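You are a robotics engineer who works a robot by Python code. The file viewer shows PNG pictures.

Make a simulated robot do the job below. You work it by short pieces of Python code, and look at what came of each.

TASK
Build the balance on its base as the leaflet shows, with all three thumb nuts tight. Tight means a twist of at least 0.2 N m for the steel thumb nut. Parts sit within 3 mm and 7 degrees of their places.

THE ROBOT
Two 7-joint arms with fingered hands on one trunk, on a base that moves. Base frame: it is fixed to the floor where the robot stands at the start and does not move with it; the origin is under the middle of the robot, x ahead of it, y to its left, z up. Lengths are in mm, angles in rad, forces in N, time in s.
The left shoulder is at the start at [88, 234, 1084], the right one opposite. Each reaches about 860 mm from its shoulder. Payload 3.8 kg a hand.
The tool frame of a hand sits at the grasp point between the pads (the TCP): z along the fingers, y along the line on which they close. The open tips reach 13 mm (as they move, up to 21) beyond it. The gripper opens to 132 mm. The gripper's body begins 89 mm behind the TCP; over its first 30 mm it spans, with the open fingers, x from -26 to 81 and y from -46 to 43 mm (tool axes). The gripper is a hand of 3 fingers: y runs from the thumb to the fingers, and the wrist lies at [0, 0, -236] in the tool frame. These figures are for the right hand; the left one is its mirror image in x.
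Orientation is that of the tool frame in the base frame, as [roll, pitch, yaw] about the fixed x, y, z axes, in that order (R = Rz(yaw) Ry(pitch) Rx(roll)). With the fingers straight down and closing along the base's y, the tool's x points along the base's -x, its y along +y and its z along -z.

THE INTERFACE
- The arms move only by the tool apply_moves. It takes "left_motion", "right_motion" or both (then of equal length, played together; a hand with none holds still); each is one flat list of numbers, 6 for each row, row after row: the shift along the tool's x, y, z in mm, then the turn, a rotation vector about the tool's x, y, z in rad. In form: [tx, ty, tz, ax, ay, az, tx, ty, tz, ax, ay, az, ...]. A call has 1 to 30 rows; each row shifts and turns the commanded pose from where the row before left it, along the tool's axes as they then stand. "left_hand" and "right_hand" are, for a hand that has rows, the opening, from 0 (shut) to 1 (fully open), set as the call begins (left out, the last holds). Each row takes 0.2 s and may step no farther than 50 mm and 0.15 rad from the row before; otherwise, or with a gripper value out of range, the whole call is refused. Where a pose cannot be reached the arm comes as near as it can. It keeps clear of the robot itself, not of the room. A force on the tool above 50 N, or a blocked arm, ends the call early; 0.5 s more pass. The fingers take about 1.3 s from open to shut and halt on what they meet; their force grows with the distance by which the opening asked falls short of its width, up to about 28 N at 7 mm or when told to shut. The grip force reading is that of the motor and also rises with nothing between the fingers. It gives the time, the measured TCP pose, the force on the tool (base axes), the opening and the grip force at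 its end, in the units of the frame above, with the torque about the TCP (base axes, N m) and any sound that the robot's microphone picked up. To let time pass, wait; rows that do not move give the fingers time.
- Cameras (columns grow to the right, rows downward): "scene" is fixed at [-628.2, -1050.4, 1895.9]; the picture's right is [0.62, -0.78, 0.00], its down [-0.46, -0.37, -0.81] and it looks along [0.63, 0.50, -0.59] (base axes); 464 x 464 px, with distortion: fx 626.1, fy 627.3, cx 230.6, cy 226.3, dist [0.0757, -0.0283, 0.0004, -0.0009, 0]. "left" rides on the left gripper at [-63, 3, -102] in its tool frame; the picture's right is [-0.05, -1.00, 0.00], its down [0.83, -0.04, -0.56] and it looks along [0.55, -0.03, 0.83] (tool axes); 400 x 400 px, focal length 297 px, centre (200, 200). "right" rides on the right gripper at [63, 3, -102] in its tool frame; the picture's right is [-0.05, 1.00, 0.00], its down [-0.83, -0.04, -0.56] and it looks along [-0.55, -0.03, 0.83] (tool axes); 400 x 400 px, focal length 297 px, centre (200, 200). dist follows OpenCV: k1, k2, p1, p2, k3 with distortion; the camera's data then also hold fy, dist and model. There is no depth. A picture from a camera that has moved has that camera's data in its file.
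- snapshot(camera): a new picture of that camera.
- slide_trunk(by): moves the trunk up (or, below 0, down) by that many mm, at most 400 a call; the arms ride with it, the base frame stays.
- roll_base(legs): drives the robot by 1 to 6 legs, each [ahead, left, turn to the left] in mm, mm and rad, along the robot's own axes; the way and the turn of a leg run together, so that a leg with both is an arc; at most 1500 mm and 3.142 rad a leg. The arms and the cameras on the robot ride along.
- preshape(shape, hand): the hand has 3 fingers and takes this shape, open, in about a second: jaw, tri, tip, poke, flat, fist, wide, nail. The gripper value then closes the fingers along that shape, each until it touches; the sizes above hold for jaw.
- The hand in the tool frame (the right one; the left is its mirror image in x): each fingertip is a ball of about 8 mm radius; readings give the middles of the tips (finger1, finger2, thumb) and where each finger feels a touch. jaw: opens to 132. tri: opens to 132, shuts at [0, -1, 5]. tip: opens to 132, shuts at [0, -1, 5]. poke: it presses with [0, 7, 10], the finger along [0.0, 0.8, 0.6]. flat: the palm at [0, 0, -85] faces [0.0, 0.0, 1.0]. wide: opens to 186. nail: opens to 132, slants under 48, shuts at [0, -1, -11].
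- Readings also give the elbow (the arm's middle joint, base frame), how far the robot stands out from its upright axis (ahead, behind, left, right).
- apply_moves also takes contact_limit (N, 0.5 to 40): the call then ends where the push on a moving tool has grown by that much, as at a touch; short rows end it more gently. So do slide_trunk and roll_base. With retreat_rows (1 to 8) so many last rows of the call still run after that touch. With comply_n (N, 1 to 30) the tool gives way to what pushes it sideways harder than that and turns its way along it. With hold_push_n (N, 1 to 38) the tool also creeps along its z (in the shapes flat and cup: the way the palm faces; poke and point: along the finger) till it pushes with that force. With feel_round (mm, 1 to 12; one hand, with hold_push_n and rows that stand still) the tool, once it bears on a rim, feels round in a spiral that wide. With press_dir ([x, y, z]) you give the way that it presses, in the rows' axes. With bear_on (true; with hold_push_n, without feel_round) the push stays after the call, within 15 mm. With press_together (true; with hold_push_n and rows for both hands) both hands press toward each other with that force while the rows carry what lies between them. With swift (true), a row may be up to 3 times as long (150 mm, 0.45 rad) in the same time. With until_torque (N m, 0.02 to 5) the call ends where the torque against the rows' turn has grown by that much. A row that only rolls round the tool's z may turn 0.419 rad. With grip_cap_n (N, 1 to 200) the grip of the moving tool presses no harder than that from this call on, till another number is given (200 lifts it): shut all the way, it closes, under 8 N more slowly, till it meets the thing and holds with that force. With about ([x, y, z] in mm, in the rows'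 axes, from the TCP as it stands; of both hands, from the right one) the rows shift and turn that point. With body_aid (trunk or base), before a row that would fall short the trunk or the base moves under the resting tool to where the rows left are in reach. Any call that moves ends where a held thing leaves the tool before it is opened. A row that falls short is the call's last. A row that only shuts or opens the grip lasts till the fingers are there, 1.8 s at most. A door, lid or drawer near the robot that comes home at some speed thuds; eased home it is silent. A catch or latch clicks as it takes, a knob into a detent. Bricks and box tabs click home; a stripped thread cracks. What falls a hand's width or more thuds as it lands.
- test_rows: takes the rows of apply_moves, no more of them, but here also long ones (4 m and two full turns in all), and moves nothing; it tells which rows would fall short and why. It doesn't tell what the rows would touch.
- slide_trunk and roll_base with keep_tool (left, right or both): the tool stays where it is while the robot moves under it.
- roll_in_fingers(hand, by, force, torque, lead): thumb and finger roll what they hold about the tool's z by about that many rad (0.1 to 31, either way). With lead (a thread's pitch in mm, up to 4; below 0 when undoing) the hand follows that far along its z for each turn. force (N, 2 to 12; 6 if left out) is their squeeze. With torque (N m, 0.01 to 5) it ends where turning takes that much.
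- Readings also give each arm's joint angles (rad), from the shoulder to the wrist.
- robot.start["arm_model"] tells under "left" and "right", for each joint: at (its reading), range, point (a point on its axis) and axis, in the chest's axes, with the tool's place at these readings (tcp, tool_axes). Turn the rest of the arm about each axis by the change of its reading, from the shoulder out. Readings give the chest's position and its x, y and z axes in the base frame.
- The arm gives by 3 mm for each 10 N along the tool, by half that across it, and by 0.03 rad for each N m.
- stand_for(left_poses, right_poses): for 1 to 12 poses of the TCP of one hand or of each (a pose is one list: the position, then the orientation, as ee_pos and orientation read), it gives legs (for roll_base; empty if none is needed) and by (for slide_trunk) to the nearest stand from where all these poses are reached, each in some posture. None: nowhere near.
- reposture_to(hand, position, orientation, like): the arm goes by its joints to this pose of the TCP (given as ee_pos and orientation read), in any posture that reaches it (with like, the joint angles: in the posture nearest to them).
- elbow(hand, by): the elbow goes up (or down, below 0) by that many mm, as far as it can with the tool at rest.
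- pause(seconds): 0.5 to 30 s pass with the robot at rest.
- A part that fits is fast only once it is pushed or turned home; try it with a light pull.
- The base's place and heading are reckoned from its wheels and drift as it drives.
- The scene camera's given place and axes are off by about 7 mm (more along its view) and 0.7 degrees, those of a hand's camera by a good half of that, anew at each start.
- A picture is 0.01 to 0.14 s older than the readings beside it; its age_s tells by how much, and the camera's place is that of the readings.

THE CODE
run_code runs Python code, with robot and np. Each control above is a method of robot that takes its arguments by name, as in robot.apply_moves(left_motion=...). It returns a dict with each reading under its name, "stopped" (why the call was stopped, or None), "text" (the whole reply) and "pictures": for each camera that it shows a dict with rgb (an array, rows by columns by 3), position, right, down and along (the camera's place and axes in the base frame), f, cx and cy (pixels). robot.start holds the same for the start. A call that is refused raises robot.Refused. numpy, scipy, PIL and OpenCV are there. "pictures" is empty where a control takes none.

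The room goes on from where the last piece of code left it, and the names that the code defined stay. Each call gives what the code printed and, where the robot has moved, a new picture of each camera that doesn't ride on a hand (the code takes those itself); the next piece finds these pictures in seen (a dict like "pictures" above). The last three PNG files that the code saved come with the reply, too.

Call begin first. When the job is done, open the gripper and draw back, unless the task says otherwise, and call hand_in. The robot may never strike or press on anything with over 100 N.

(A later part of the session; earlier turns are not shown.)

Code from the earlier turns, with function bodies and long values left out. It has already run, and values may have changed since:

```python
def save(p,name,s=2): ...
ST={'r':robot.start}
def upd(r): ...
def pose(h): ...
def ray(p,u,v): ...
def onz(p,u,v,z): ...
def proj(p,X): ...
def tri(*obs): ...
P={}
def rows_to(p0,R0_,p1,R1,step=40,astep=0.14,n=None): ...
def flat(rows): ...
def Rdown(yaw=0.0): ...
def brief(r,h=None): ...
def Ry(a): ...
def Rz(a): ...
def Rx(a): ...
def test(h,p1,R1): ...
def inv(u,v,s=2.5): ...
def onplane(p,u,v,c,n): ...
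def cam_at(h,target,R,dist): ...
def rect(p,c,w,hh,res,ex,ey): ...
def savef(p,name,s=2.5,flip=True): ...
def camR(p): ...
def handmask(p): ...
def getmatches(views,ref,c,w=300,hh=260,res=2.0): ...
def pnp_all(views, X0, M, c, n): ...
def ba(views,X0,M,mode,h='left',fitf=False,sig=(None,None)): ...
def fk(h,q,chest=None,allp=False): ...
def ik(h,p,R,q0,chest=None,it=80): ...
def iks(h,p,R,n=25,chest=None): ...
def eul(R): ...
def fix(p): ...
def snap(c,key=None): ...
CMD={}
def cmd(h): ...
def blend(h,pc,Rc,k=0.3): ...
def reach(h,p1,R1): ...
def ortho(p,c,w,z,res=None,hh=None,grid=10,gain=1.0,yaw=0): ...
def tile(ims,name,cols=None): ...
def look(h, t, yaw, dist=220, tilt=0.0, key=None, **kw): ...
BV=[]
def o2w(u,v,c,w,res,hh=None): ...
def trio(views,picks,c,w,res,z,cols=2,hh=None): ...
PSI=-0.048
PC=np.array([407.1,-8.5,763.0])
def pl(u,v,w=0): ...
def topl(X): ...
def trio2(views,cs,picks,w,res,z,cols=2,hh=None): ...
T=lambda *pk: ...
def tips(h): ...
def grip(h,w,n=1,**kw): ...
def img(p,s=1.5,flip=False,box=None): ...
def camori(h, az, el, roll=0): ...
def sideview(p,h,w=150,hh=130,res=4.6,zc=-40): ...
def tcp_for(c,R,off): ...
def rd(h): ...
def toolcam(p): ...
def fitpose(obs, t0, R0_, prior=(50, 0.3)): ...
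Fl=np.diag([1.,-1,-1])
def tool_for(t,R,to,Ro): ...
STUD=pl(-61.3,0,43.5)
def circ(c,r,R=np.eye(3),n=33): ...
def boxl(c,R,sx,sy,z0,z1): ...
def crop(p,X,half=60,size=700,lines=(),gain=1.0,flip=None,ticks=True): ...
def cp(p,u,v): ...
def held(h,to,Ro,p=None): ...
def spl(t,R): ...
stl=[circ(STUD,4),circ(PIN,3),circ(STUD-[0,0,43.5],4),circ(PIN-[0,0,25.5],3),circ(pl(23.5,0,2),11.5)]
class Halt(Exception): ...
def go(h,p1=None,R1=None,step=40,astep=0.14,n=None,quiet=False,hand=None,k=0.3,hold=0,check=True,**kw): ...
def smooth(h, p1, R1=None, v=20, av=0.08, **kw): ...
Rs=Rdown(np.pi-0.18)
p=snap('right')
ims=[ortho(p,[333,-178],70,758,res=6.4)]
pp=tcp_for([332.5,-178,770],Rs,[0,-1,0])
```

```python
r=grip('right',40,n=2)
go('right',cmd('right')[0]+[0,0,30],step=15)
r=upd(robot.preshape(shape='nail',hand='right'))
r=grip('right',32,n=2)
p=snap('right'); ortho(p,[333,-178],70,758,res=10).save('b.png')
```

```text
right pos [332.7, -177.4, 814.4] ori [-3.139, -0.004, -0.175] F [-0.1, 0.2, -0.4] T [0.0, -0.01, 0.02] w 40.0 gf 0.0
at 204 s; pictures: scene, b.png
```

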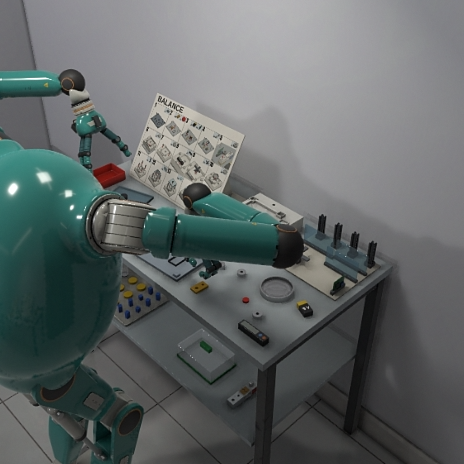

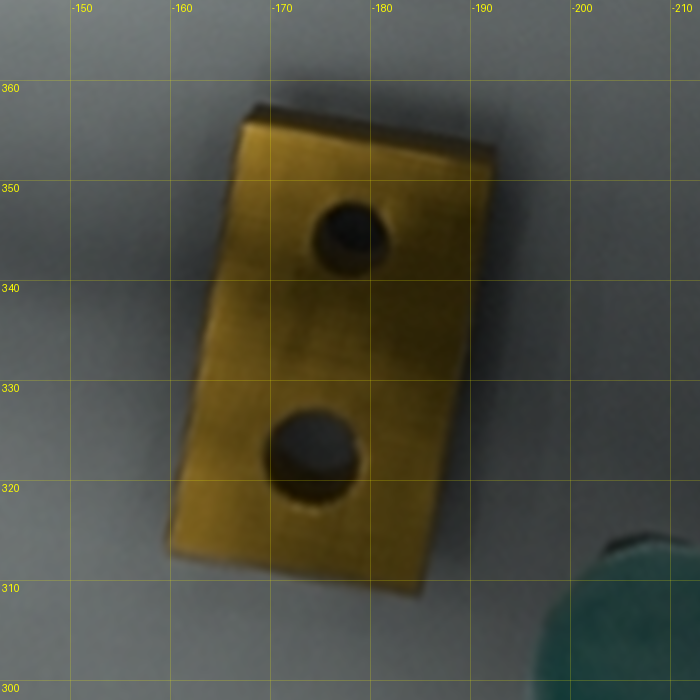

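```python
Rs=Rdown(np.pi-0.178)@Rx(-0.03)
pp=tcp_for([332.3,-176,769],Rs,[0,-1,-11])
go('right',pp,Rs,step=20,hold=1)
r=go('right',pp-[0,0,14],Rs,step=3,contact_limit=3); rd('right')
r=grip('right',32,n=3,hold_push_n=6); rd('right')
r=grip('right',0,n=3,grip_cap_n=4,hold_push_n=6); rd('right')
r=grip('right',0,n=4,grip_cap_n=4,hold_push_n=9); rd('right')
r=grip('right',0,n=3,grip_cap_n=8,hold_push_n=9); CMD['right']=pose('right'); rd('right')
ims=[img(snap('right'),3,box=(110,120,260,280))]
r=go('right',cmd('right')[0]+[0,0,10],step=4,hold=1); rd('right')
ims.append(img(snap('right'),3,box=(110,120,260,280)))
c0=cmd('right')[0].copy()
for i in range(2):
    smooth('right',c0+[20,-40,0]); smooth('right',c0)
rd('right')
ims.append(img(snap('right'),3,box=(110,120,260,280)))
tile(ims,'a.png')
```

```text
right pos [332.9, -177.4, 757.5] ori [3.11, 0.001, -0.175] F [-0.8, 0.4, -0.4] T [-0.03, -0.01, 0.01] w 32.8 gf 0.0
right pos [331.8, -177.2, 748.1] ori [3.113, 0.0, -0.171] F [0.2, -0.2, 1.7] T [0.06, -0.03, 0.0] w 32.3 gf 0.0
STOPPED: stopped in row 5 (right hand): the force on the tool changed by as much as was asked; the commanded pose now lies on the row's line, as far along as the tool got
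tips [[11.5, 24.0, -10.6], [-11.1, 24.0, -10.7], [-0.1, -24.6, -11.5]] touch [None, None, [-0.6, -25.7, -2.7]] w 32.3 gf 0.0 F [0.2, -0.2, 1.7] T [0.06, -0.03, 0.0] pos [331.8, -177.2, 748.1]
  > stopped in row 5 (right hand): the force on the tool changed by as much as was asked; the commanded pose now lies on the row's line, as far along as the tool got
tips [[11.5, 24.0, -10.6], [-11.1, 24.0, -10.7], [-0.1, -24.6, -11.5]] touch [None, None, [0.0, -24.4, -2.7]] w 32.5 gf 0.0 F [-0.3, 0.9, 4.9] T [0.14, -0.03, 0.01] pos [332.0, -177.4, 747.7]
tips [[11.8, 18.3, -11.0], [-12.2, 17.5, -11.4], [0.1, -21.1, -12.6]] touch [[11.2, 13.3, -9.1], [-12.1, 11.8, -10.8], [-0.1, -17.4, -7.4]] w 23.4 gf 3.9 F [0.8, -1.3, 5.7] T [0.08, -0.04, 0.0] pos [332.2, -176.2, 746.4]
tips [[11.8, 18.3, -11.0], [-12.2, 17.5, -11.4], [0.1, -21.1, -12.6]] touch [[11.2, 13.2, -7.9], [-11.9, 12.5, -8.7], [0.4, -18.6, -8.0]] w 23.5 gf 4.2 F [0.0, -0.1, 7.7] T [0.09, 0.0, -0.02] pos [332.2, -176.1, 746.3]
tips [[11.8, 18.3, -11.0], [-12.2, 17.5, -11.4], [0.1, -21.1, -12.6]] touch [[11.3, 12.9, -8.3], [-11.9, 13.2, -8.8], [-0.2, -17.2, -8.9]] w 22.8 gf 8.3 F [0.1, -0.1, 10.3] T [0.05, 0.01, 0.02] pos [332.2, -175.9, 746.1]
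right pos [332.2, -178.0, 752.1] ori [3.111, 0.0, -0.174] F [0.5, 0.0, -0.7] T [-0.01, 0.02, 0.04] w 21.5 gf 7.7
tips [[11.8, 18.3, -11.0], [-12.2, 17.5, -11.4], [0.1, -21.1, -12.6]] touch [[12.6, 10.9, -10.4], [-11.6, 11.2, -10.5], [-0.2, -14.9, -10.0]] w 21.5 gf 7.7 F [0.5, 0.0, -0.7] T [-0.01, 0.02, 0.04] pos [332.2, -178.0, 752.1]
right pos [351.5, -217.3, 751.2] ori [3.113, 0.002, -0.174] F [0.3, -0.6, -1.8] T [0.02, 0.02, 0.0] w 20.9 gf 7.4
right pos [332.2, -175.9, 753.6] ori [3.111, 0.0, -0.174] F [0.4, -0.1, -0.4] T [0.01, 0.01, 0.03] w 18.8 gf 7.8
right pos [351.7, -217.7, 754.5] ori [3.111, 0.002, -0.174] F [-0.3, 0.5, -0.6] T [0.0, -0.02, 0.0] w 18.6 gf 8.1
right pos [333.1, -177.4, 754.8] ori [3.111, 0.0, -0.174] F [0.2, 0.8, -0.1] T [-0.02, 0.0, -0.05] w 18.6 gf 7.4
tips [[12.1, 16.9, -11.4], [-12.6, 16.7, -10.5], [0.4, -21.5, -12.1]] touch [[12.2, 10.6, -6.4], [-10.5, 11.1, -5.8], [0.3, -15.1, -2.8]] w 18.6 gf 7.4 F [0.2, 0.8, -0.1] T [-0.02, 0.0, -0.05] pos [333.1, -177.4, 754.8]
at 216 s; pictures: scene, a.png
```

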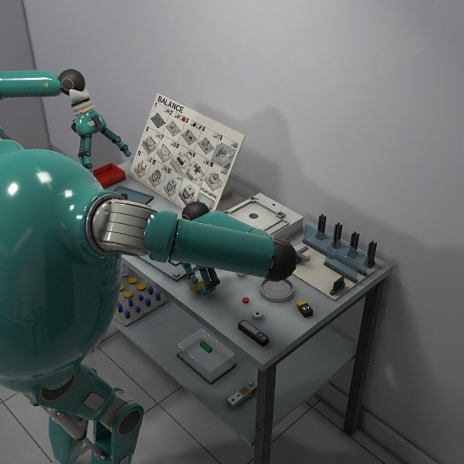

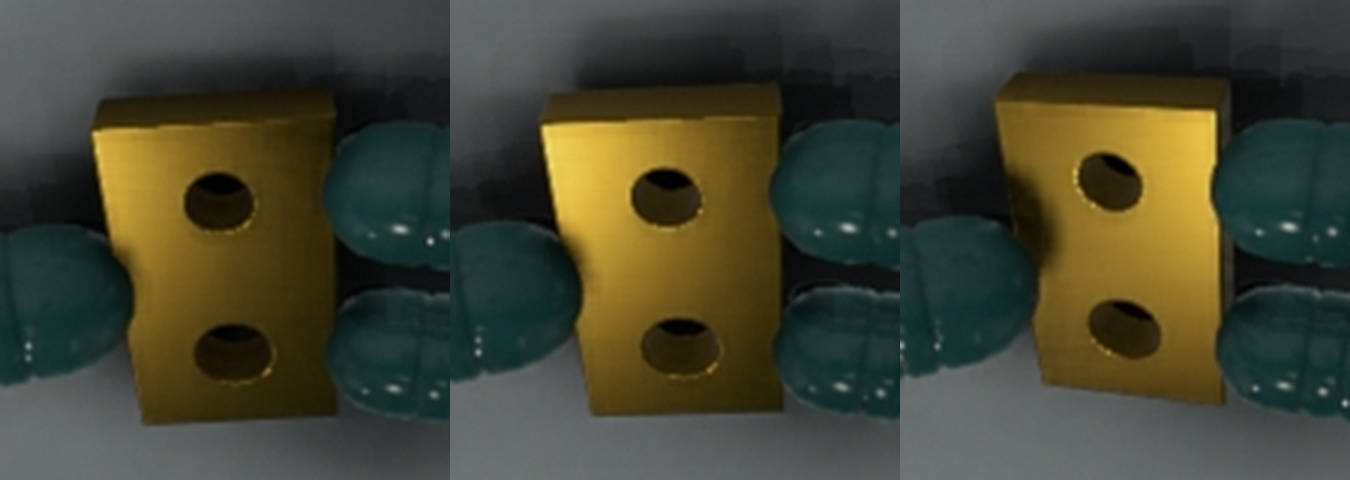

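```python
r=grip('right',36,n=2)
go('right',cmd('right')[0]+[0,0,55],Rdown(np.pi-0.1),step=15)
go('right',[345,-140,830],hold=1)
r=grip('right',80,n=2)
p=snap('right'); tile([ortho(p,[333,-178],70,758,res=9),ortho(p,[322,-100],70,769,res=9),ortho(BV[1],[322,-100],70,769,res=9),ortho(BV[3],[322,-100],70,769,res=9)],'b.png',2)
```

```text
right pos [332.6, -177.5, 808.5] ori [3.139, 0.0, -0.107] F [0.7, -0.8, 0.0] T [0.0, 0.02, -0.02] w 34.3 gf 0.0
right pos [345.4, -141.0, 830.3] ori [3.137, 0.002, -0.109] F [-0.4, 0.0, 0.6] T [0.01, -0.02, -0.02] w 34.3 gf 0.1
at 221 s; pictures: scene, b.png
```

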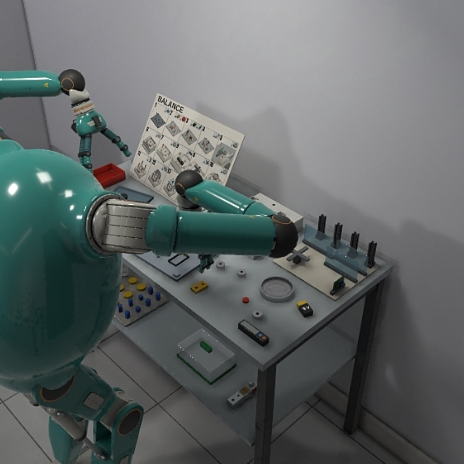

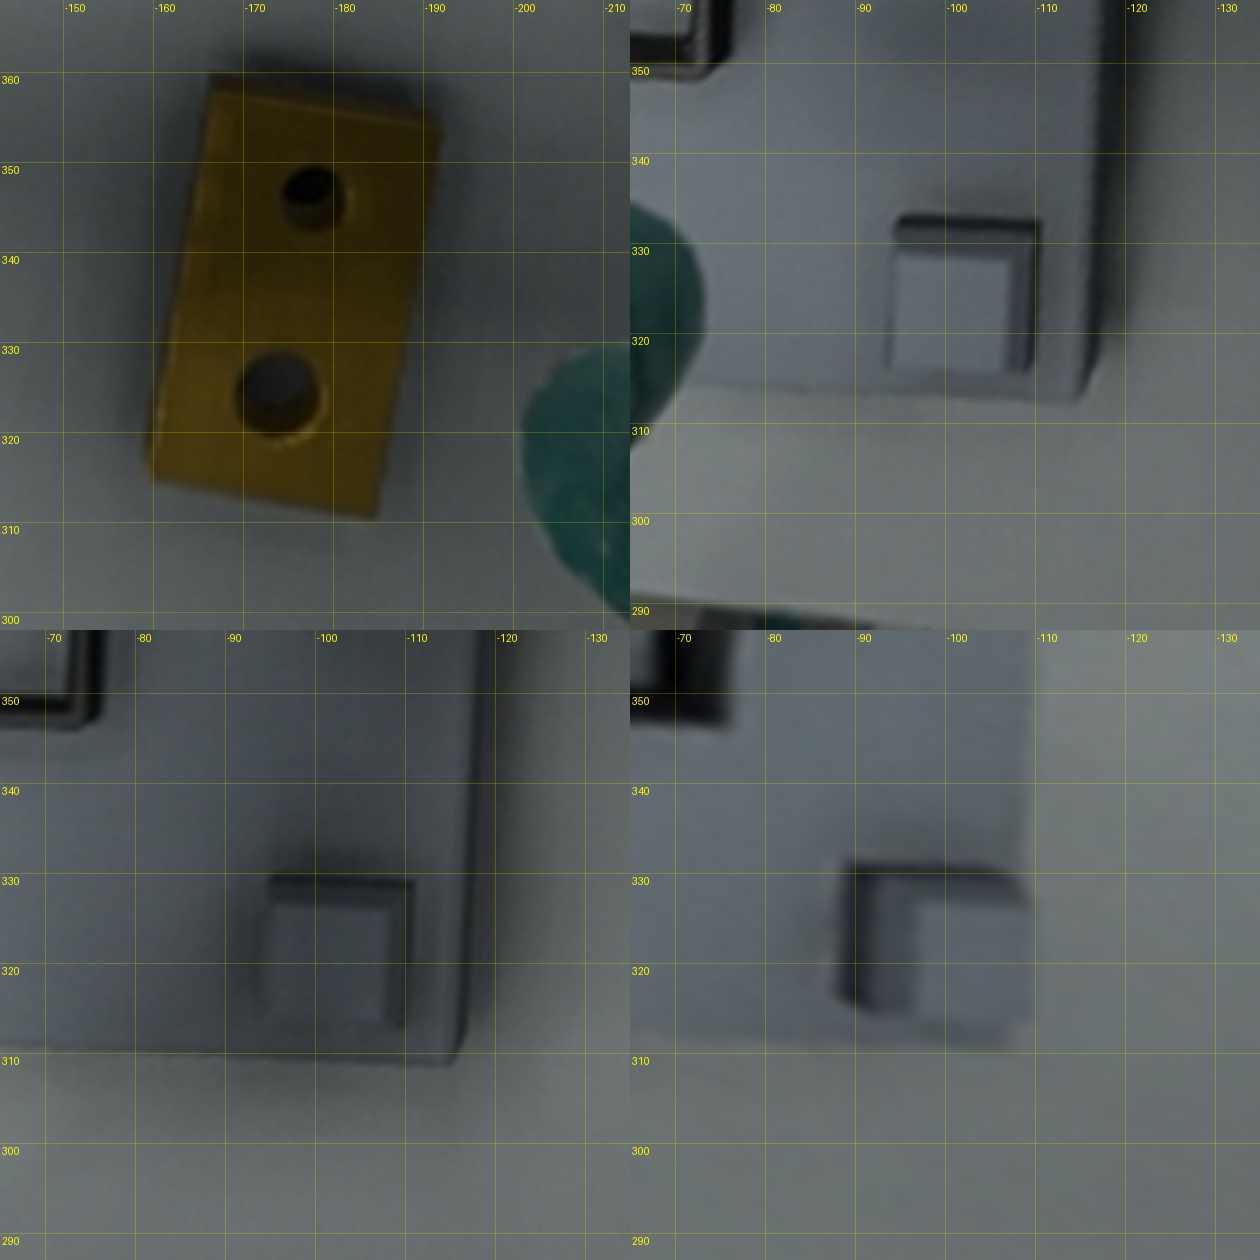

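```python
go('right',[400,-80,880])
r=grip('right',132,n=1)
BV2=[look('right',[370,-30,763],yaw,dist=240) for yaw in [np.pi,np.pi/2]]
def platelines():
    return boxl(PC,Rz(PSI),190,220,-8,0)[:1]+[circ(pl(-61.3,0,43.5),4),circ(pl(-39.3,0,25.5),3),circ(pl(-61.3,0,0),4),circ(pl(-39.3,0,0),3),circ(pl(23.5,0,2),11.5),circ(pl(16,-89.7,64),4),circ(pl(16,89.7,64),4)]
tile([crop(p,[200,200],150,lines=[platelines()],gain=1.3) for p in BV2+[BV[2],BV[1]]],'a.png',2)
```

```text
right pos [399.8, -78.9, 880.5] ori [3.137, 0.001, -0.107] F [-0.2, 0.1, -0.3] T [0.02, -0.03, -0.01] w 79.3 gf 0.0
at 227 s; pictures: scene, a.png
```

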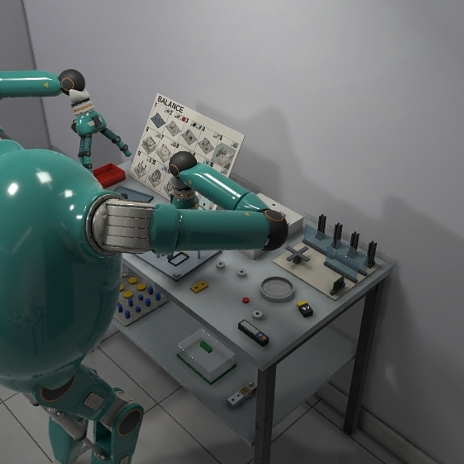

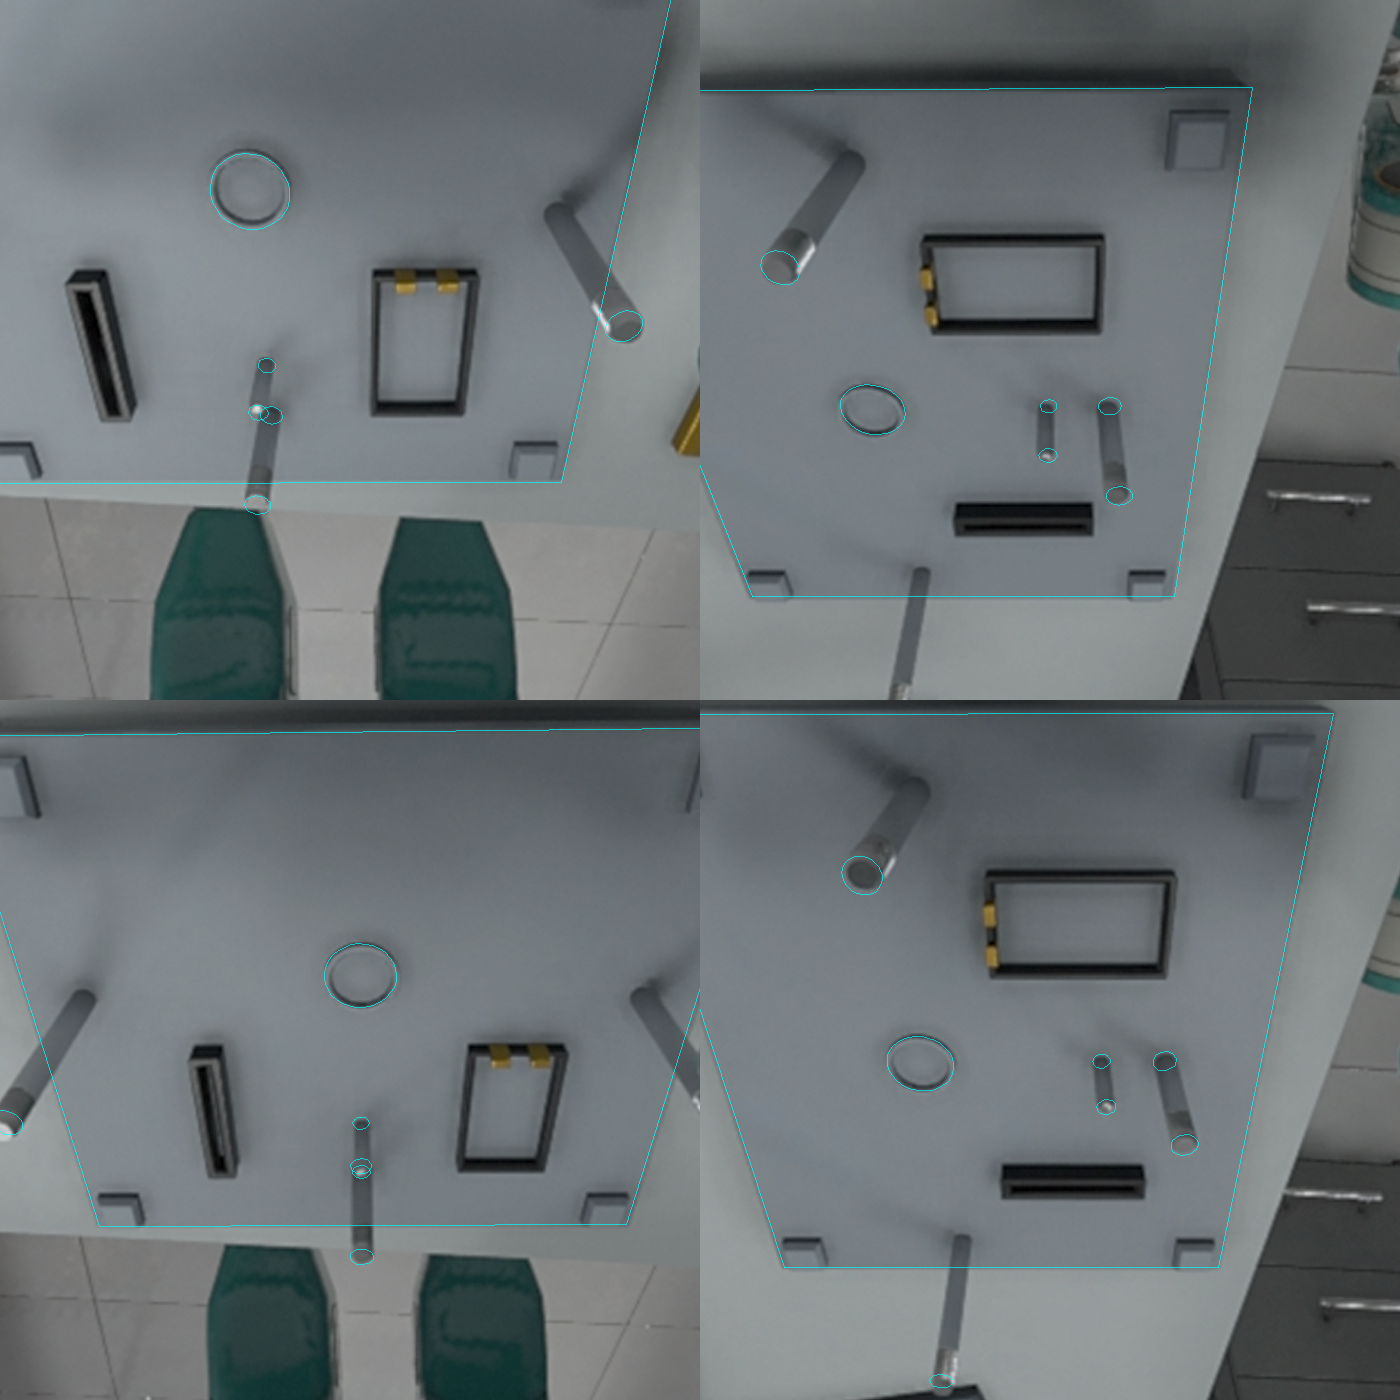

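```python
go('right',[380,-150,870],Rdown(np.pi-0.15))
Rs=Rdown(np.pi-0.17)@Rx(-0.02)
go('right',[340,-177,815],Rs,hand=33/132,hold=2)
p=snap('right'); ims=[ortho(p,[333,-178],70,758,res=7)]
go('right',[333,-177,790],Rs,hold=1)
p=snap('right'); ims.append(ortho(p,[333,-178],70,758,res=7)); tile(ims,'a.png')
```

```text
right pos [379.3, -149.4, 870.2] ori [-3.139, 0.005, -0.142] F [1.1, -0.3, 1.0] T [0.0, -0.01, 0.0] w 130.9 gf 0.2
right pos [339.5, -175.5, 816.3] ori [3.123, 0.001, -0.168] F [0.7, 1.0, 0.0] T [0.01, -0.02, 0.03] w 66.2 gf 0.0
right pos [333.1, -176.4, 788.9] ori [3.123, 0.001, -0.17] F [-0.1, 0.2, 0.0] T [-0.01, -0.03, 0.0] w 33.7 gf 0.0
at 232 s; pictures: scene, a.png
```

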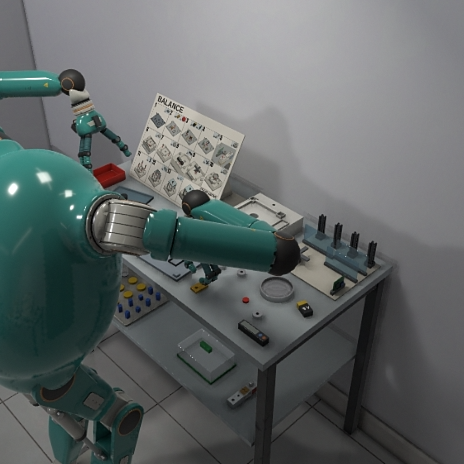

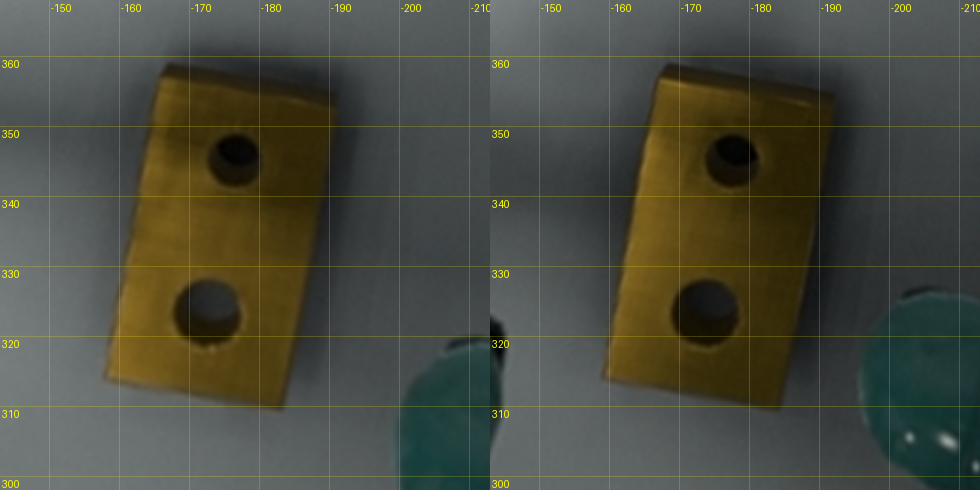

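```python
def path(h,pts,**kw):
    # pts: list of (p,R or None,n rows)
    p0,R0_=cmd(h); rows=[]
    for p1,R1,n in pts:
        R1=R0_ if R1 is None else R1; p1=np.array(p1,float)
        rows+=rows_to(p0,R0_,p1,R1,n=n); p0,R0_=p1,R1
    r=upd(robot.apply_moves(**{h+'_motion':flat(rows)},**kw)); ST['last']=r; brief(r,h)
    if r.get('stopped'): CMD[h]=pose(h); raise Halt(r['stopped'])
    blend(h,p0,R0_); return r
pp=tcp_for([333.3,-175.2,768],Rs,[0,-1,-11])
go('right',pp,Rs,step=20,hold=1)
r=go('right',pp-[0,0,14],Rs,step=3,contact_limit=3)
r=grip('right',0,n=3,grip_cap_n=4,hold_push_n=5); rd('right')
CMD['right']=(np.array([pp[0],pp[1],pose('right')[0][2]-1]),Rs)
c0=cmd('right')[0].copy(); d=np.array([320.3-333.3,-101.2+175.2,0])
path('right',[(c0+[0,0,6],None,1),(c0+[0,0,26],None,2),(c0+[0,0,27]+d*0.15,None,1),(c0+[0,0,27]+d*0.85,None,3),(c0+[0,0,26]+d,None,1),(c0+[0,0,22.5]+d,None,1)]); rd('right')
img(snap('right'),2).save('a.png')
```

```text
right pos [333.7, -178.9, 756.3] ori [3.123, 0.002, -0.17] F [-0.7, -0.4, -0.8] T [-0.02, 0.0, 0.02] w 33.7 gf 0.1
right pos [333.7, -176.7, 746.7] ori [3.123, 0.0, -0.168] F [-0.4, -0.2, 1.4] T [0.05, -0.02, 0.02] w 33.4 gf 0.0
STOPPED: stopped in row 5 (right hand): the force on the tool changed by as much as was asked; the commanded pose now lies on the row's line, as far along as the tool got
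tips [[12.3, 19.0, -10.8], [-12.1, 17.3, -10.5], [0.0, -22.0, -13.1]] touch [[12.2, 12.5, -8.5], [-10.6, 13.2, -7.6], [0.2, -15.8, -10.5]] w 22.9 gf 4.2 F [0.1, -0.6, 4.3] T [0.02, -0.01, 0.0] pos [333.7, -176.5, 746.7]
right pos [333.4, -175.3, 768.6] ori [3.122, -0.001, -0.167] F [0.2, 0.4, 0.1] T [-0.02, 0.0, -0.03] w 8.8 gf 0.0
STOPPED: stopped in row 5 (right hand): the held thing left the tool; the commanded pose is now the measured one
Traceback (most recent call last):
  File "code41", line 17, in <module>
    path('right',[(c0+[0,0,6],None,1),(c0+[0,0,26],None,2),(c0+[0,0,27]+d*0.15,None,1),(c0+[0,0,27]+d*0.85,None,3),(c0+[0,0,26]+d,None,1),(c0+[0,0,22.5]+d,None,1)]); rd('right')
    ~~~~^^^^^^^^^^^^^^^^^^^^^^^^^^^^^^^^^^^^^^^^^^^^^^^^^^^^^^^^^^^^^^^^^^^^^^^^^^^^^^^^^^^^^^^^^^^^^^^^^^^^^^^^^^^^^^^^^^^^^^^^^^^^^^^^^^^^^^^^^^^^^^^^^^^^^^^^^^^^
  File "code41", line 9, in path
    if r.get('stopped'): CMD[h]=pose(h); raise Halt(r['stopped'])
                                         ^^^^^^^^^^^^^^^^^^^^^^^^
Halt: stopped in row 5 (right hand): the held thing left the tool; the commanded pose is now the measured one
at 238 s; pictures: scene
```

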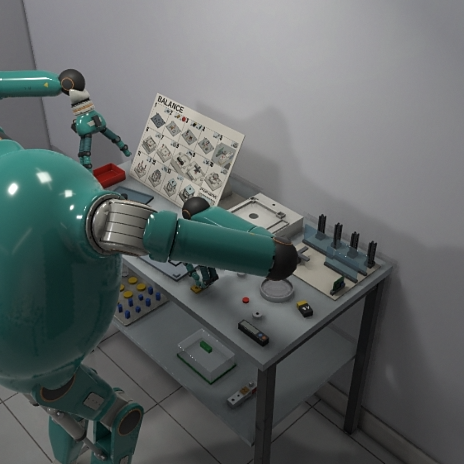

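```python
r=grip('right',36,n=2)
Rs=Rdown(np.pi-0.17)
go('right',[335,-176,800],Rs,step=15,hold=2)
p=snap('right'); ims=[ortho(p,[333,-178],70,758,res=7)]
go('right',[333,-176,788],Rs,hold=2)
p=snap('right'); ims.append(ortho(p,[333,-178],70,758,res=7)); tile(ims,'a.png')
```

```text
right pos [333.8, -178.3, 799.3] ori [-3.14, -0.006, -0.167] F [-0.2, 0.3, 0.0] T [0.02, 0.01, -0.02] w 33.1 gf 0.1
right pos [332.0, -177.8, 788.5] ori [3.141, -0.004, -0.167] F [0.2, 0.1, 1.1] T [0.02, 0.01, 0.01] w 33.1 gf 0.1
at 241 s; pictures: scene, a.png
```

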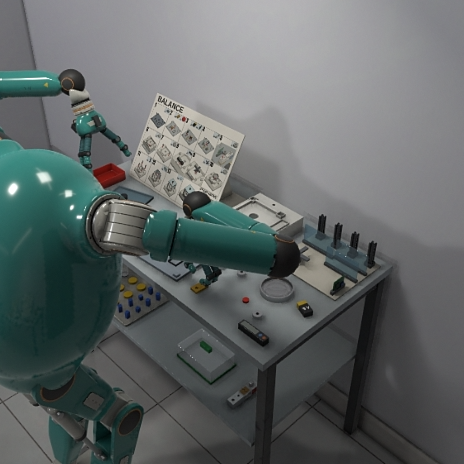

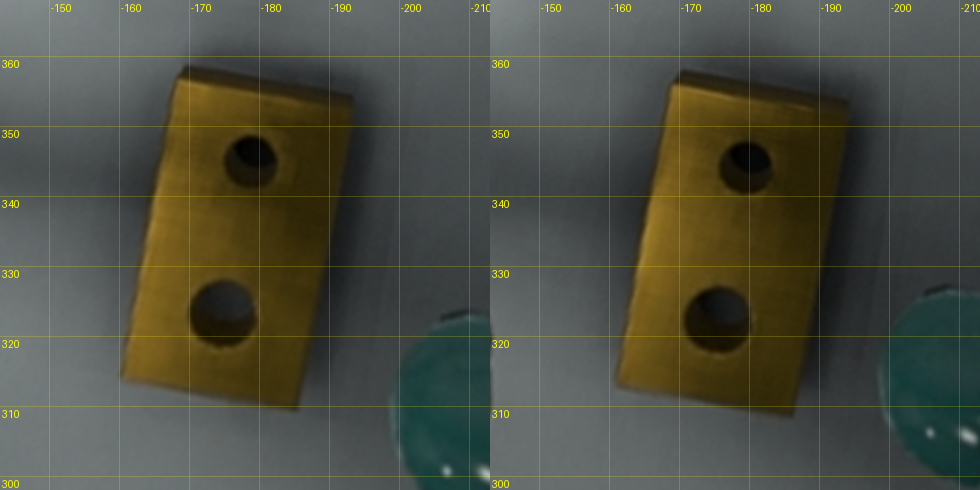

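```python
c0=cmd('right')[0].copy()
go('right',[c0[0]+0.5,c0[1],756],Rs,step=15,hold=1)
r=go('right',cmd('right')[0]-[0,0,14],Rs,step=3,contact_limit=3)
r=grip('right',34,n=3,hold_push_n=10); rd('right')
r=grip('right',0,n=3,grip_cap_n=11,hold_push_n=10); rd('right')
r=grip('right',0,n=5,grip_cap_n=11,hold_push_n=12); rd('right')
CMD['right']=(pose('right')[0]-[0,0,3],Rs)
ims=[img(snap('right'),3,box=(110,120,260,280))]
r=go('right',cmd('right')[0]+[0,0,14],step=3,hold=1); rd('right')
ims.append(img(snap('right'),3,box=(110,120,260,280))); tile(ims,'a.png')
```

```text
right pos [331.9, -176.6, 756.1] ori [3.141, -0.006, -0.167] F [0.6, 0.2, 0.4] T [0.01, 0.02, 0.01] w 33.1 gf 0.2
right pos [333.7, -176.1, 747.4] ori [-3.141, 0.002, -0.175] F [-0.4, -0.3, 0.4] T [0.0, 0.02, -0.06] w 33.7 gf 0.0
STOPPED: stopped in row 5 (right hand): the force on the tool changed by as much as was asked; the commanded pose now lies on the row's line, as far along as the tool got
tips [[12.1, 25.1, -11.1], [-11.9, 24.7, -11.0], [0.7, -26.8, -11.5]] touch [[11.7, 20.5, -2.9], [-11.4, 20.6, -2.8], [-0.1, -26.4, -2.1]] w 35.7 gf 0.0 F [-1.3, -0.8, 11.2] T [-0.03, 0.03, 0.0] pos [333.9, -175.6, 746.5]
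tips [[12.0, 18.7, -12.0], [-12.1, 17.9, -11.4], [-0.3, -22.2, -12.6]] touch [[11.6, 15.7, -6.5], [-11.3, 14.2, -6.7], [-0.1, -17.0, -10.0]] w 24.2 gf 11.0 F [-0.3, -1.3, 7.9] T [-0.06, 0.04, -0.01] pos [333.8, -177.0, 746.4]
tips [[12.1, 17.7, -12.0], [-11.9, 17.1, -11.4], [-0.3, -21.8, -13.6]] touch [[12.5, 14.8, -10.0], [-10.7, 14.1, -8.4], [0.2, -16.0, -10.3]] w 22.8 gf 11.2 F [-1.9, -2.7, 10.6] T [-0.11, 0.03, 0.0] pos [333.8, -177.3, 746.3]
right pos [333.2, -175.8, 755.5] ori [-3.141, 0.002, -0.175] F [-0.4, 0.4, -0.8] T [0.02, -0.01, -0.01] w 20.8 gf 10.7
tips [[12.1, 17.0, -10.9], [-11.3, 16.7, -10.9], [-0.3, -21.8, -13.6]] touch [[12.7, 11.4, -11.0], [-10.4, 11.7, -10.8], [-0.2, -14.8, -11.0]] w 20.8 gf 10.7 F [-0.4, 0.4, -0.8] T [0.02, -0.01, -0.01] pos [333.2, -175.8, 755.5]
at 248 s; pictures: scene, a.png
```

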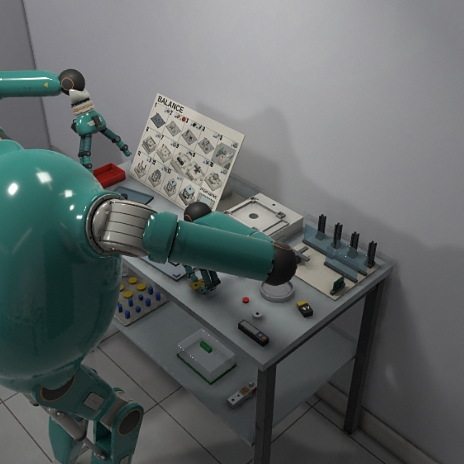

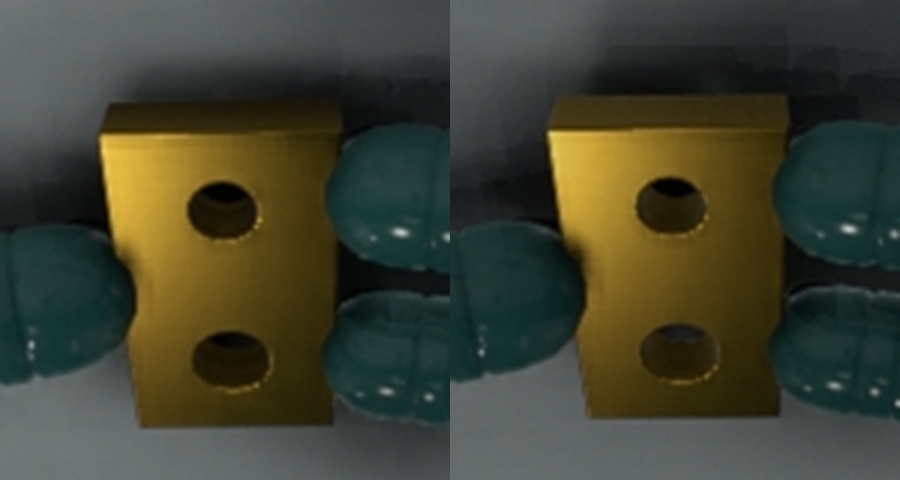

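```python
c0=cmd('right')[0].copy(); print(c0)
tgt=tcp_for([320.3,-101.2,0],Rs,[0,-1,0]); d=np.array([tgt[0]-c0[0],tgt[1]-c0[1],0]); up=np.array([0,0,771-755.5])
pts=[(c0+up*f,None,1) for f in [0.25,0.65]]+[(c0+up+d*f,None,1) for f in (1-np.cos(np.linspace(0.15,np.pi,10)))/2]+[(c0+up+d-[0,0,2.5],None,1)]
path('right',pts); rd('right')
r=go('right',cmd('right')[0]-[0,0,6],step=2,contact_limit=1.5); rd('right')
img(snap('right'),2).save('a.png')
```

```text
[ 333.62 -176.85  756.76]
right pos [319.5, -100.6, 768.8] ori [-3.141, 0.002, -0.175] F [0.0, 0.2, -0.5] T [0.03, 0.01, -0.01] w 20.7 gf 10.8
tips [[12.1, 17.0, -10.9], [-11.3, 16.7, -10.9], [0.6, -20.3, -11.7]] touch [[12.3, 11.8, -10.9], [-10.5, 10.6, -10.9], [-0.3, -14.7, -10.7]] w 20.7 gf 10.8 F [0.0, 0.2, -0.5] T [0.03, 0.01, -0.01] pos [319.5, -100.6, 768.8]
right pos [320.0, -101.1, 767.4] ori [-3.141, 0.002, -0.175] F [0.0, 0.2, 0.8] T [0.01, -0.02, 0.01] w 20.9 gf 11.1
STOPPED: stopped in row 3 (right hand): the force on the tool changed by as much as was asked; the commanded pose now lies on the row's line, as far along as the tool got
tips [[12.1, 17.0, -10.9], [-11.3, 16.7, -10.9], [0.6, -20.3, -11.7]] touch [[12.1, 11.5, -11.0], [-11.5, 10.7, -10.9], [-0.1, -15.1, -10.8]] w 20.9 gf 11.1 F [0.0, 0.2, 0.8] T [0.01, -0.02, 0.01] pos [320.0, -101.1, 767.4]
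  > stopped in row 3 (right hand): the force on the tool changed by as much as was asked; the commanded pose now lies on the row's line, as far along as the tool got
at 252 s; pictures: scene, a.png
```

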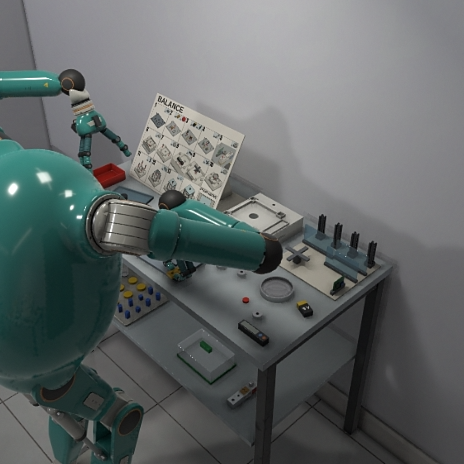

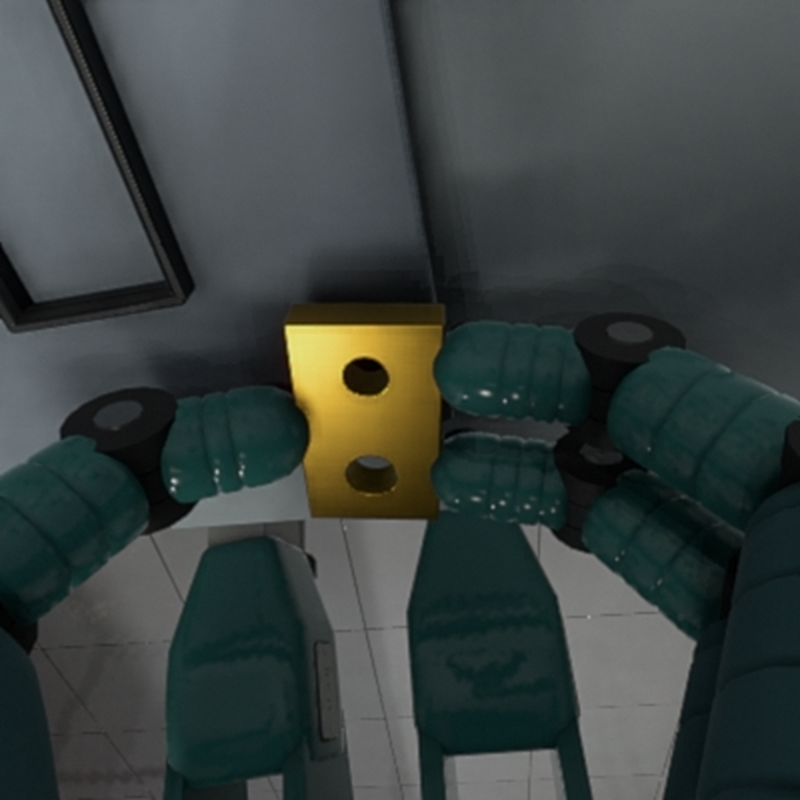

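```python
r=grip('right',36,n=2)
go('right',cmd('right')[0]+[5,0,60],step=15)
r=upd(robot.preshape(shape='jaw',hand='right'))
r=grip('right',38,n=2)
go('right',[320,-101,815],Rs,hold=2)
p=snap('right'); ortho(p,[320,-101],70,778.4,res=9).save('a.png')
```

```text
right pos [325.4, -101.1, 827.6] ori [-3.141, 0.002, -0.175] F [0.2, 0.0, -0.5] T [-0.02, 0.01, 0.0] w 34.1 gf 0.0
right pos [320.6, -100.2, 813.3] ori [3.14, 0.003, -0.164] F [0.0, -1.3, 0.2] T [0.0, -0.02, 0.02] w 37.3 gf 0.1
at 259 s; pictures: scene, a.png
```

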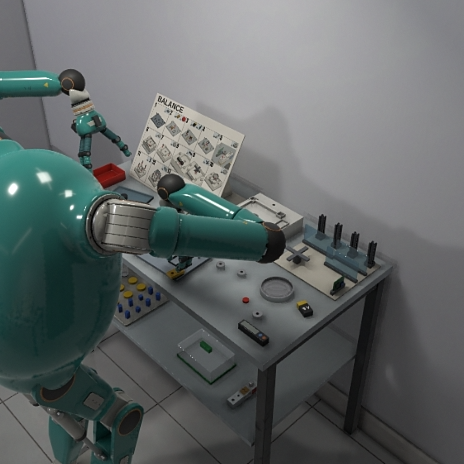

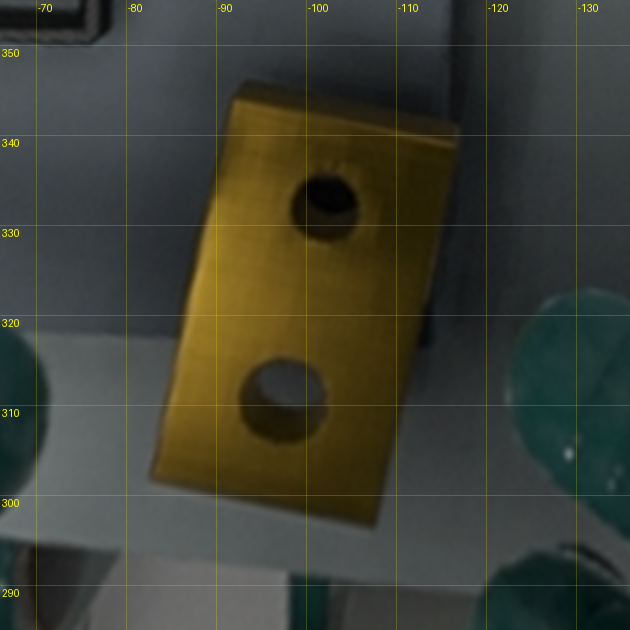

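```python
Rs=Rdown(np.pi-0.21)
pp=tcp_for([320.2,-99.7,779.2],Rs,[0,-1,0])
go('right',pp+[0,0,10],Rs,step=15,hold=1)
r=go('right',pp,Rs,step=4,contact_limit=3)
r=grip('right',0,n=3,grip_cap_n=8); rd('right')
r=grip('right',0,n=3,grip_cap_n=12); rd('right')
r=go('right',cmd('right')[0]+[0,0,15],step=5,hold=1); rd('right')
p=snap('right','held'); img(p,5,box=(100,90,280,270)).save('a.png')
```

```text
right pos [321.1, -100.7, 789.2] ori [3.14, 0.004, -0.211] F [-0.3, 0.0, 1.0] T [-0.04, 0.0, 0.0] w 37.3 gf 0.2
right pos [318.2, -101.1, 779.4] ori [3.14, 0.004, -0.211] F [-0.1, 0.2, -1.3] T [0.0, -0.02, 0.01] w 37.3 gf 0.1
tips [[11.8, 19.1, 4.6], [-11.9, 18.6, 5.0], [0.1, -19.1, 4.0]] touch [[12.0, 12.8, 5.2], [-11.9, 13.8, 5.2], [0.8, -12.2, 2.7]] w 22.3 gf 7.8 F [0.1, 0.1, 0.7] T [-0.01, 0.0, -0.02] pos [318.4, -101.1, 779.3]
tips [[11.8, 19.1, 4.6], [-11.9, 18.6, 5.0], [-0.6, -18.9, 3.9]] touch [[11.9, 12.8, 5.2], [-12.2, 13.1, 4.3], [-0.2, -13.4, 4.2]] w 21.7 gf 12.2 F [-0.6, -1.0, 0.0] T [0.02, 0.01, 0.02] pos [318.3, -101.0, 779.2]
right pos [320.9, -102.2, 794.8] ori [3.14, 0.004, -0.211] F [-0.3, -0.1, -0.6] T [0.02, 0.0, 0.0] w 21.7 gf 11.4
tips [[11.8, 19.1, 4.6], [-11.9, 18.6, 5.0], [-0.6, -18.9, 3.9]] touch [[12.1, 13.4, 4.8], [-12.6, 12.6, 4.8], [0.1, -12.5, 4.4]] w 21.7 gf 11.4 F [-0.3, -0.1, -0.6] T [0.02, 0.0, 0.0] pos [320.9, -102.2, 794.8]
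at 264 s; pictures: scene, a.png
```

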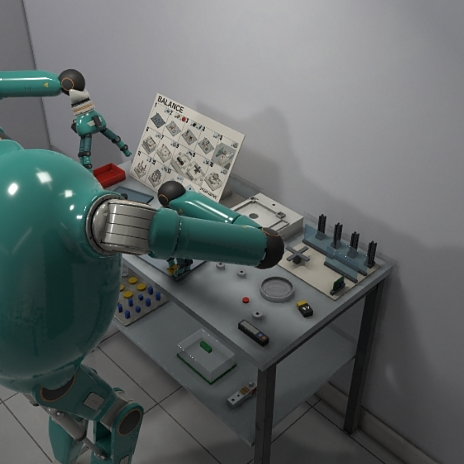

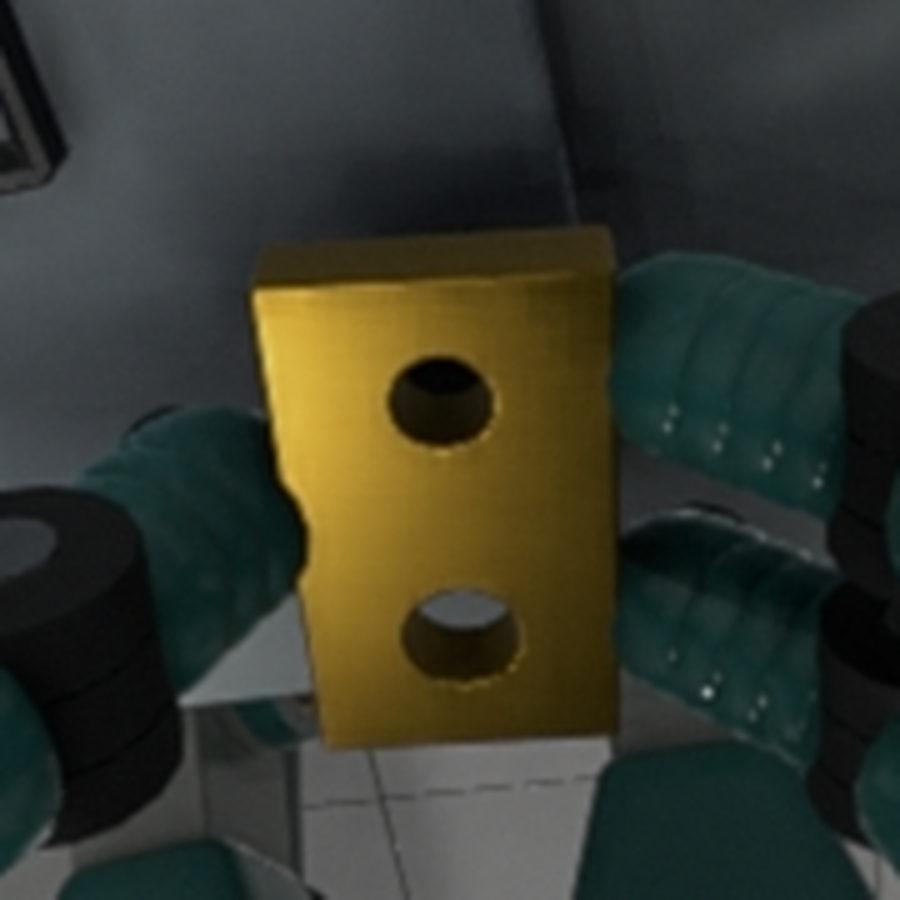

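```python
q=toolcam(P['held'])
pk=[((22,12.7,0),252,289),((22,-12.7,0),613,273),((-22,12.7,0),325,749),((-22,-12.7,0),618,736),((22,12.7,-8),260,246),((22,-12.7,-8),609,226),((11.8,0,0),443,402),((-10.2,0,0),463,637)]
to,Ro=fitpose([(q,m,100+u/5,90+v/5) for m,u,v in pk],np.array([0,0,0.8]),Fl,prior=(np.array([50,50,0.7]),0.03))
pp,Rt=tool_for(pl(-61.3+10.2,0,56.5),Rz(PSI),to,Ro); print(pp,eul(Rt))
smooth('right',[335,-102,pp[2]+12])
smooth('right',pp+[0,0,10],Rt)
go('right',pp,Rt,step=5,hold=2)
R=camori('left',-np.pi/2,0.25,0); pl_=cam_at('left',pl(-55,0,45),R,240); print(pl_)
go('left',pl_+[0,30,40],R); go('left',pl_,R,hold=2)
pr=snap('right');pL=snap('left')
t,R=held('right',to,Ro,pr); print(topl(t+R@[-10.2,0,0]))
tile([crop(pr,STUD,100,lines=[stl,spl(t,R)]),crop(pL,STUD,60,lines=[stl,spl(t,R)])],'a.png')
```

```text
fit [-0.534 -0.026  0.112  0.014  0.027  0.002] res [-0.   0.2 -0.  -0.4  0.3  0.  -0.3 -0.   1.  -0.6 -0.8 -0.2 -0.1  0.9 -0.1  0.1]
[356.594  -6.098 819.598] [3.127781849472707, 0.027470576702027794, -0.04657404378146324]
right pos [334.4, -101.4, 832.3] ori [3.14, 0.006, -0.211] F [-0.5, 0.1, 0.6] T [0.01, 0.01, 0.0] w 21.7 gf 12.5
right pos [356.4, -7.3, 830.0] ori [3.129, 0.021, -0.048] F [-0.2, -0.3, -0.5] T [-0.02, 0.0, 0.02] w 21.7 gf 11.6
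right pos [356.5, -6.8, 819.8] ori [3.129, 0.021, -0.048] F [-0.3, 0.4, -0.8] T [0.02, 0.03, 0.03] w 21.7 gf 12.2
[348.491 111.53  833.649]
left pos [347.8, 140.9, 874.4] ori [-3.139, -0.738, -1.569] F [-0.3, -0.6, -0.6] T [-0.01, 0.02, -0.03] w 132.1 gf 0.1
left pos [351.0, 111.3, 835.0] ori [-3.139, -0.737, -1.569] F [0.4, 0.3, -0.1] T [-0.01, 0.01, 0.01] w 132.1 gf 0.0
[-60.531   0.334  56.059]
at 270 s; pictures: scene, a.png
```

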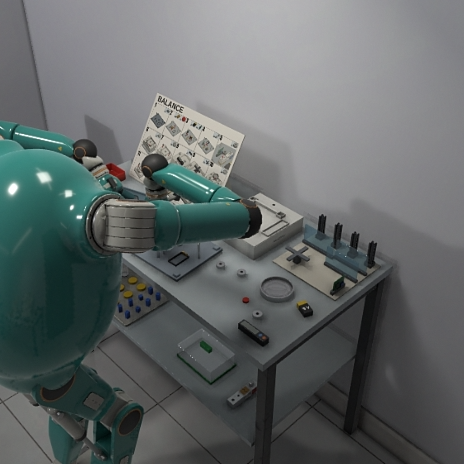

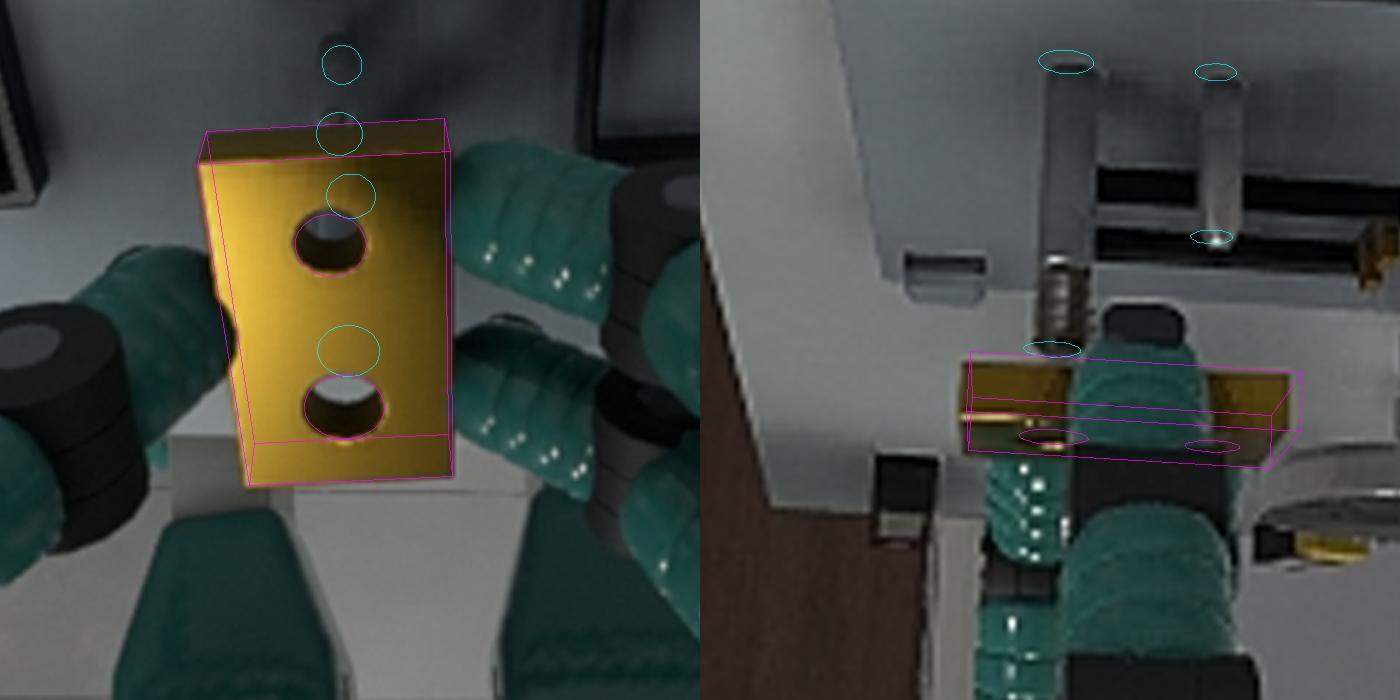

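```python
Rt=Rdown(np.pi+PSI)
go('right',cmd('right')[0]+[1.5,0.5,-2],Rt,hold=2)
pr=snap('right');pL=snap('left')
Ro=Fl; t,R=held('right',to,Ro,pr); print(topl(t+R@[-10.2,0,0]))
ims=[crop(pr,STUD,100,lines=[stl,spl(t,R)]),crop(pL,STUD,60,lines=[stl,spl(t,R)])]
r=go('right',cmd('right')[0]-[0,0,15],step=2,contact_limit=2.5); rd('right')
pr=snap('right');pL=snap('left')
ims+=[crop(pr,STUD,100),crop(pL,STUD,60)]; tile(ims,'a.png',2)
```

```text
right pos [357.6, -6.2, 818.4] ori [-3.138, 0.004, -0.046] F [0.0, -0.4, -1.3] T [0.01, 0.0, 0.02] w 21.7 gf 11.7
[-60.609   0.701  54.494]
right pos [358.2, -5.6, 802.7] ori [-3.14, 0.004, -0.046] F [0.6, 1.1, -0.9] T [-0.01, 0.0, -0.02] w 21.7 gf 11.9
tips [[11.8, 19.1, 4.6], [-11.9, 18.6, 5.0], [-0.6, -18.9, 3.9]] touch [[12.1, 13.0, 5.1], [-10.8, 13.1, 5.1], [0.3, -13.3, 4.0]] w 21.7 gf 11.9 F [0.6, 1.1, -0.9] T [-0.01, 0.0, -0.02] pos [358.2, -5.6, 802.7]
at 272 s; pictures: scene, a.png
```

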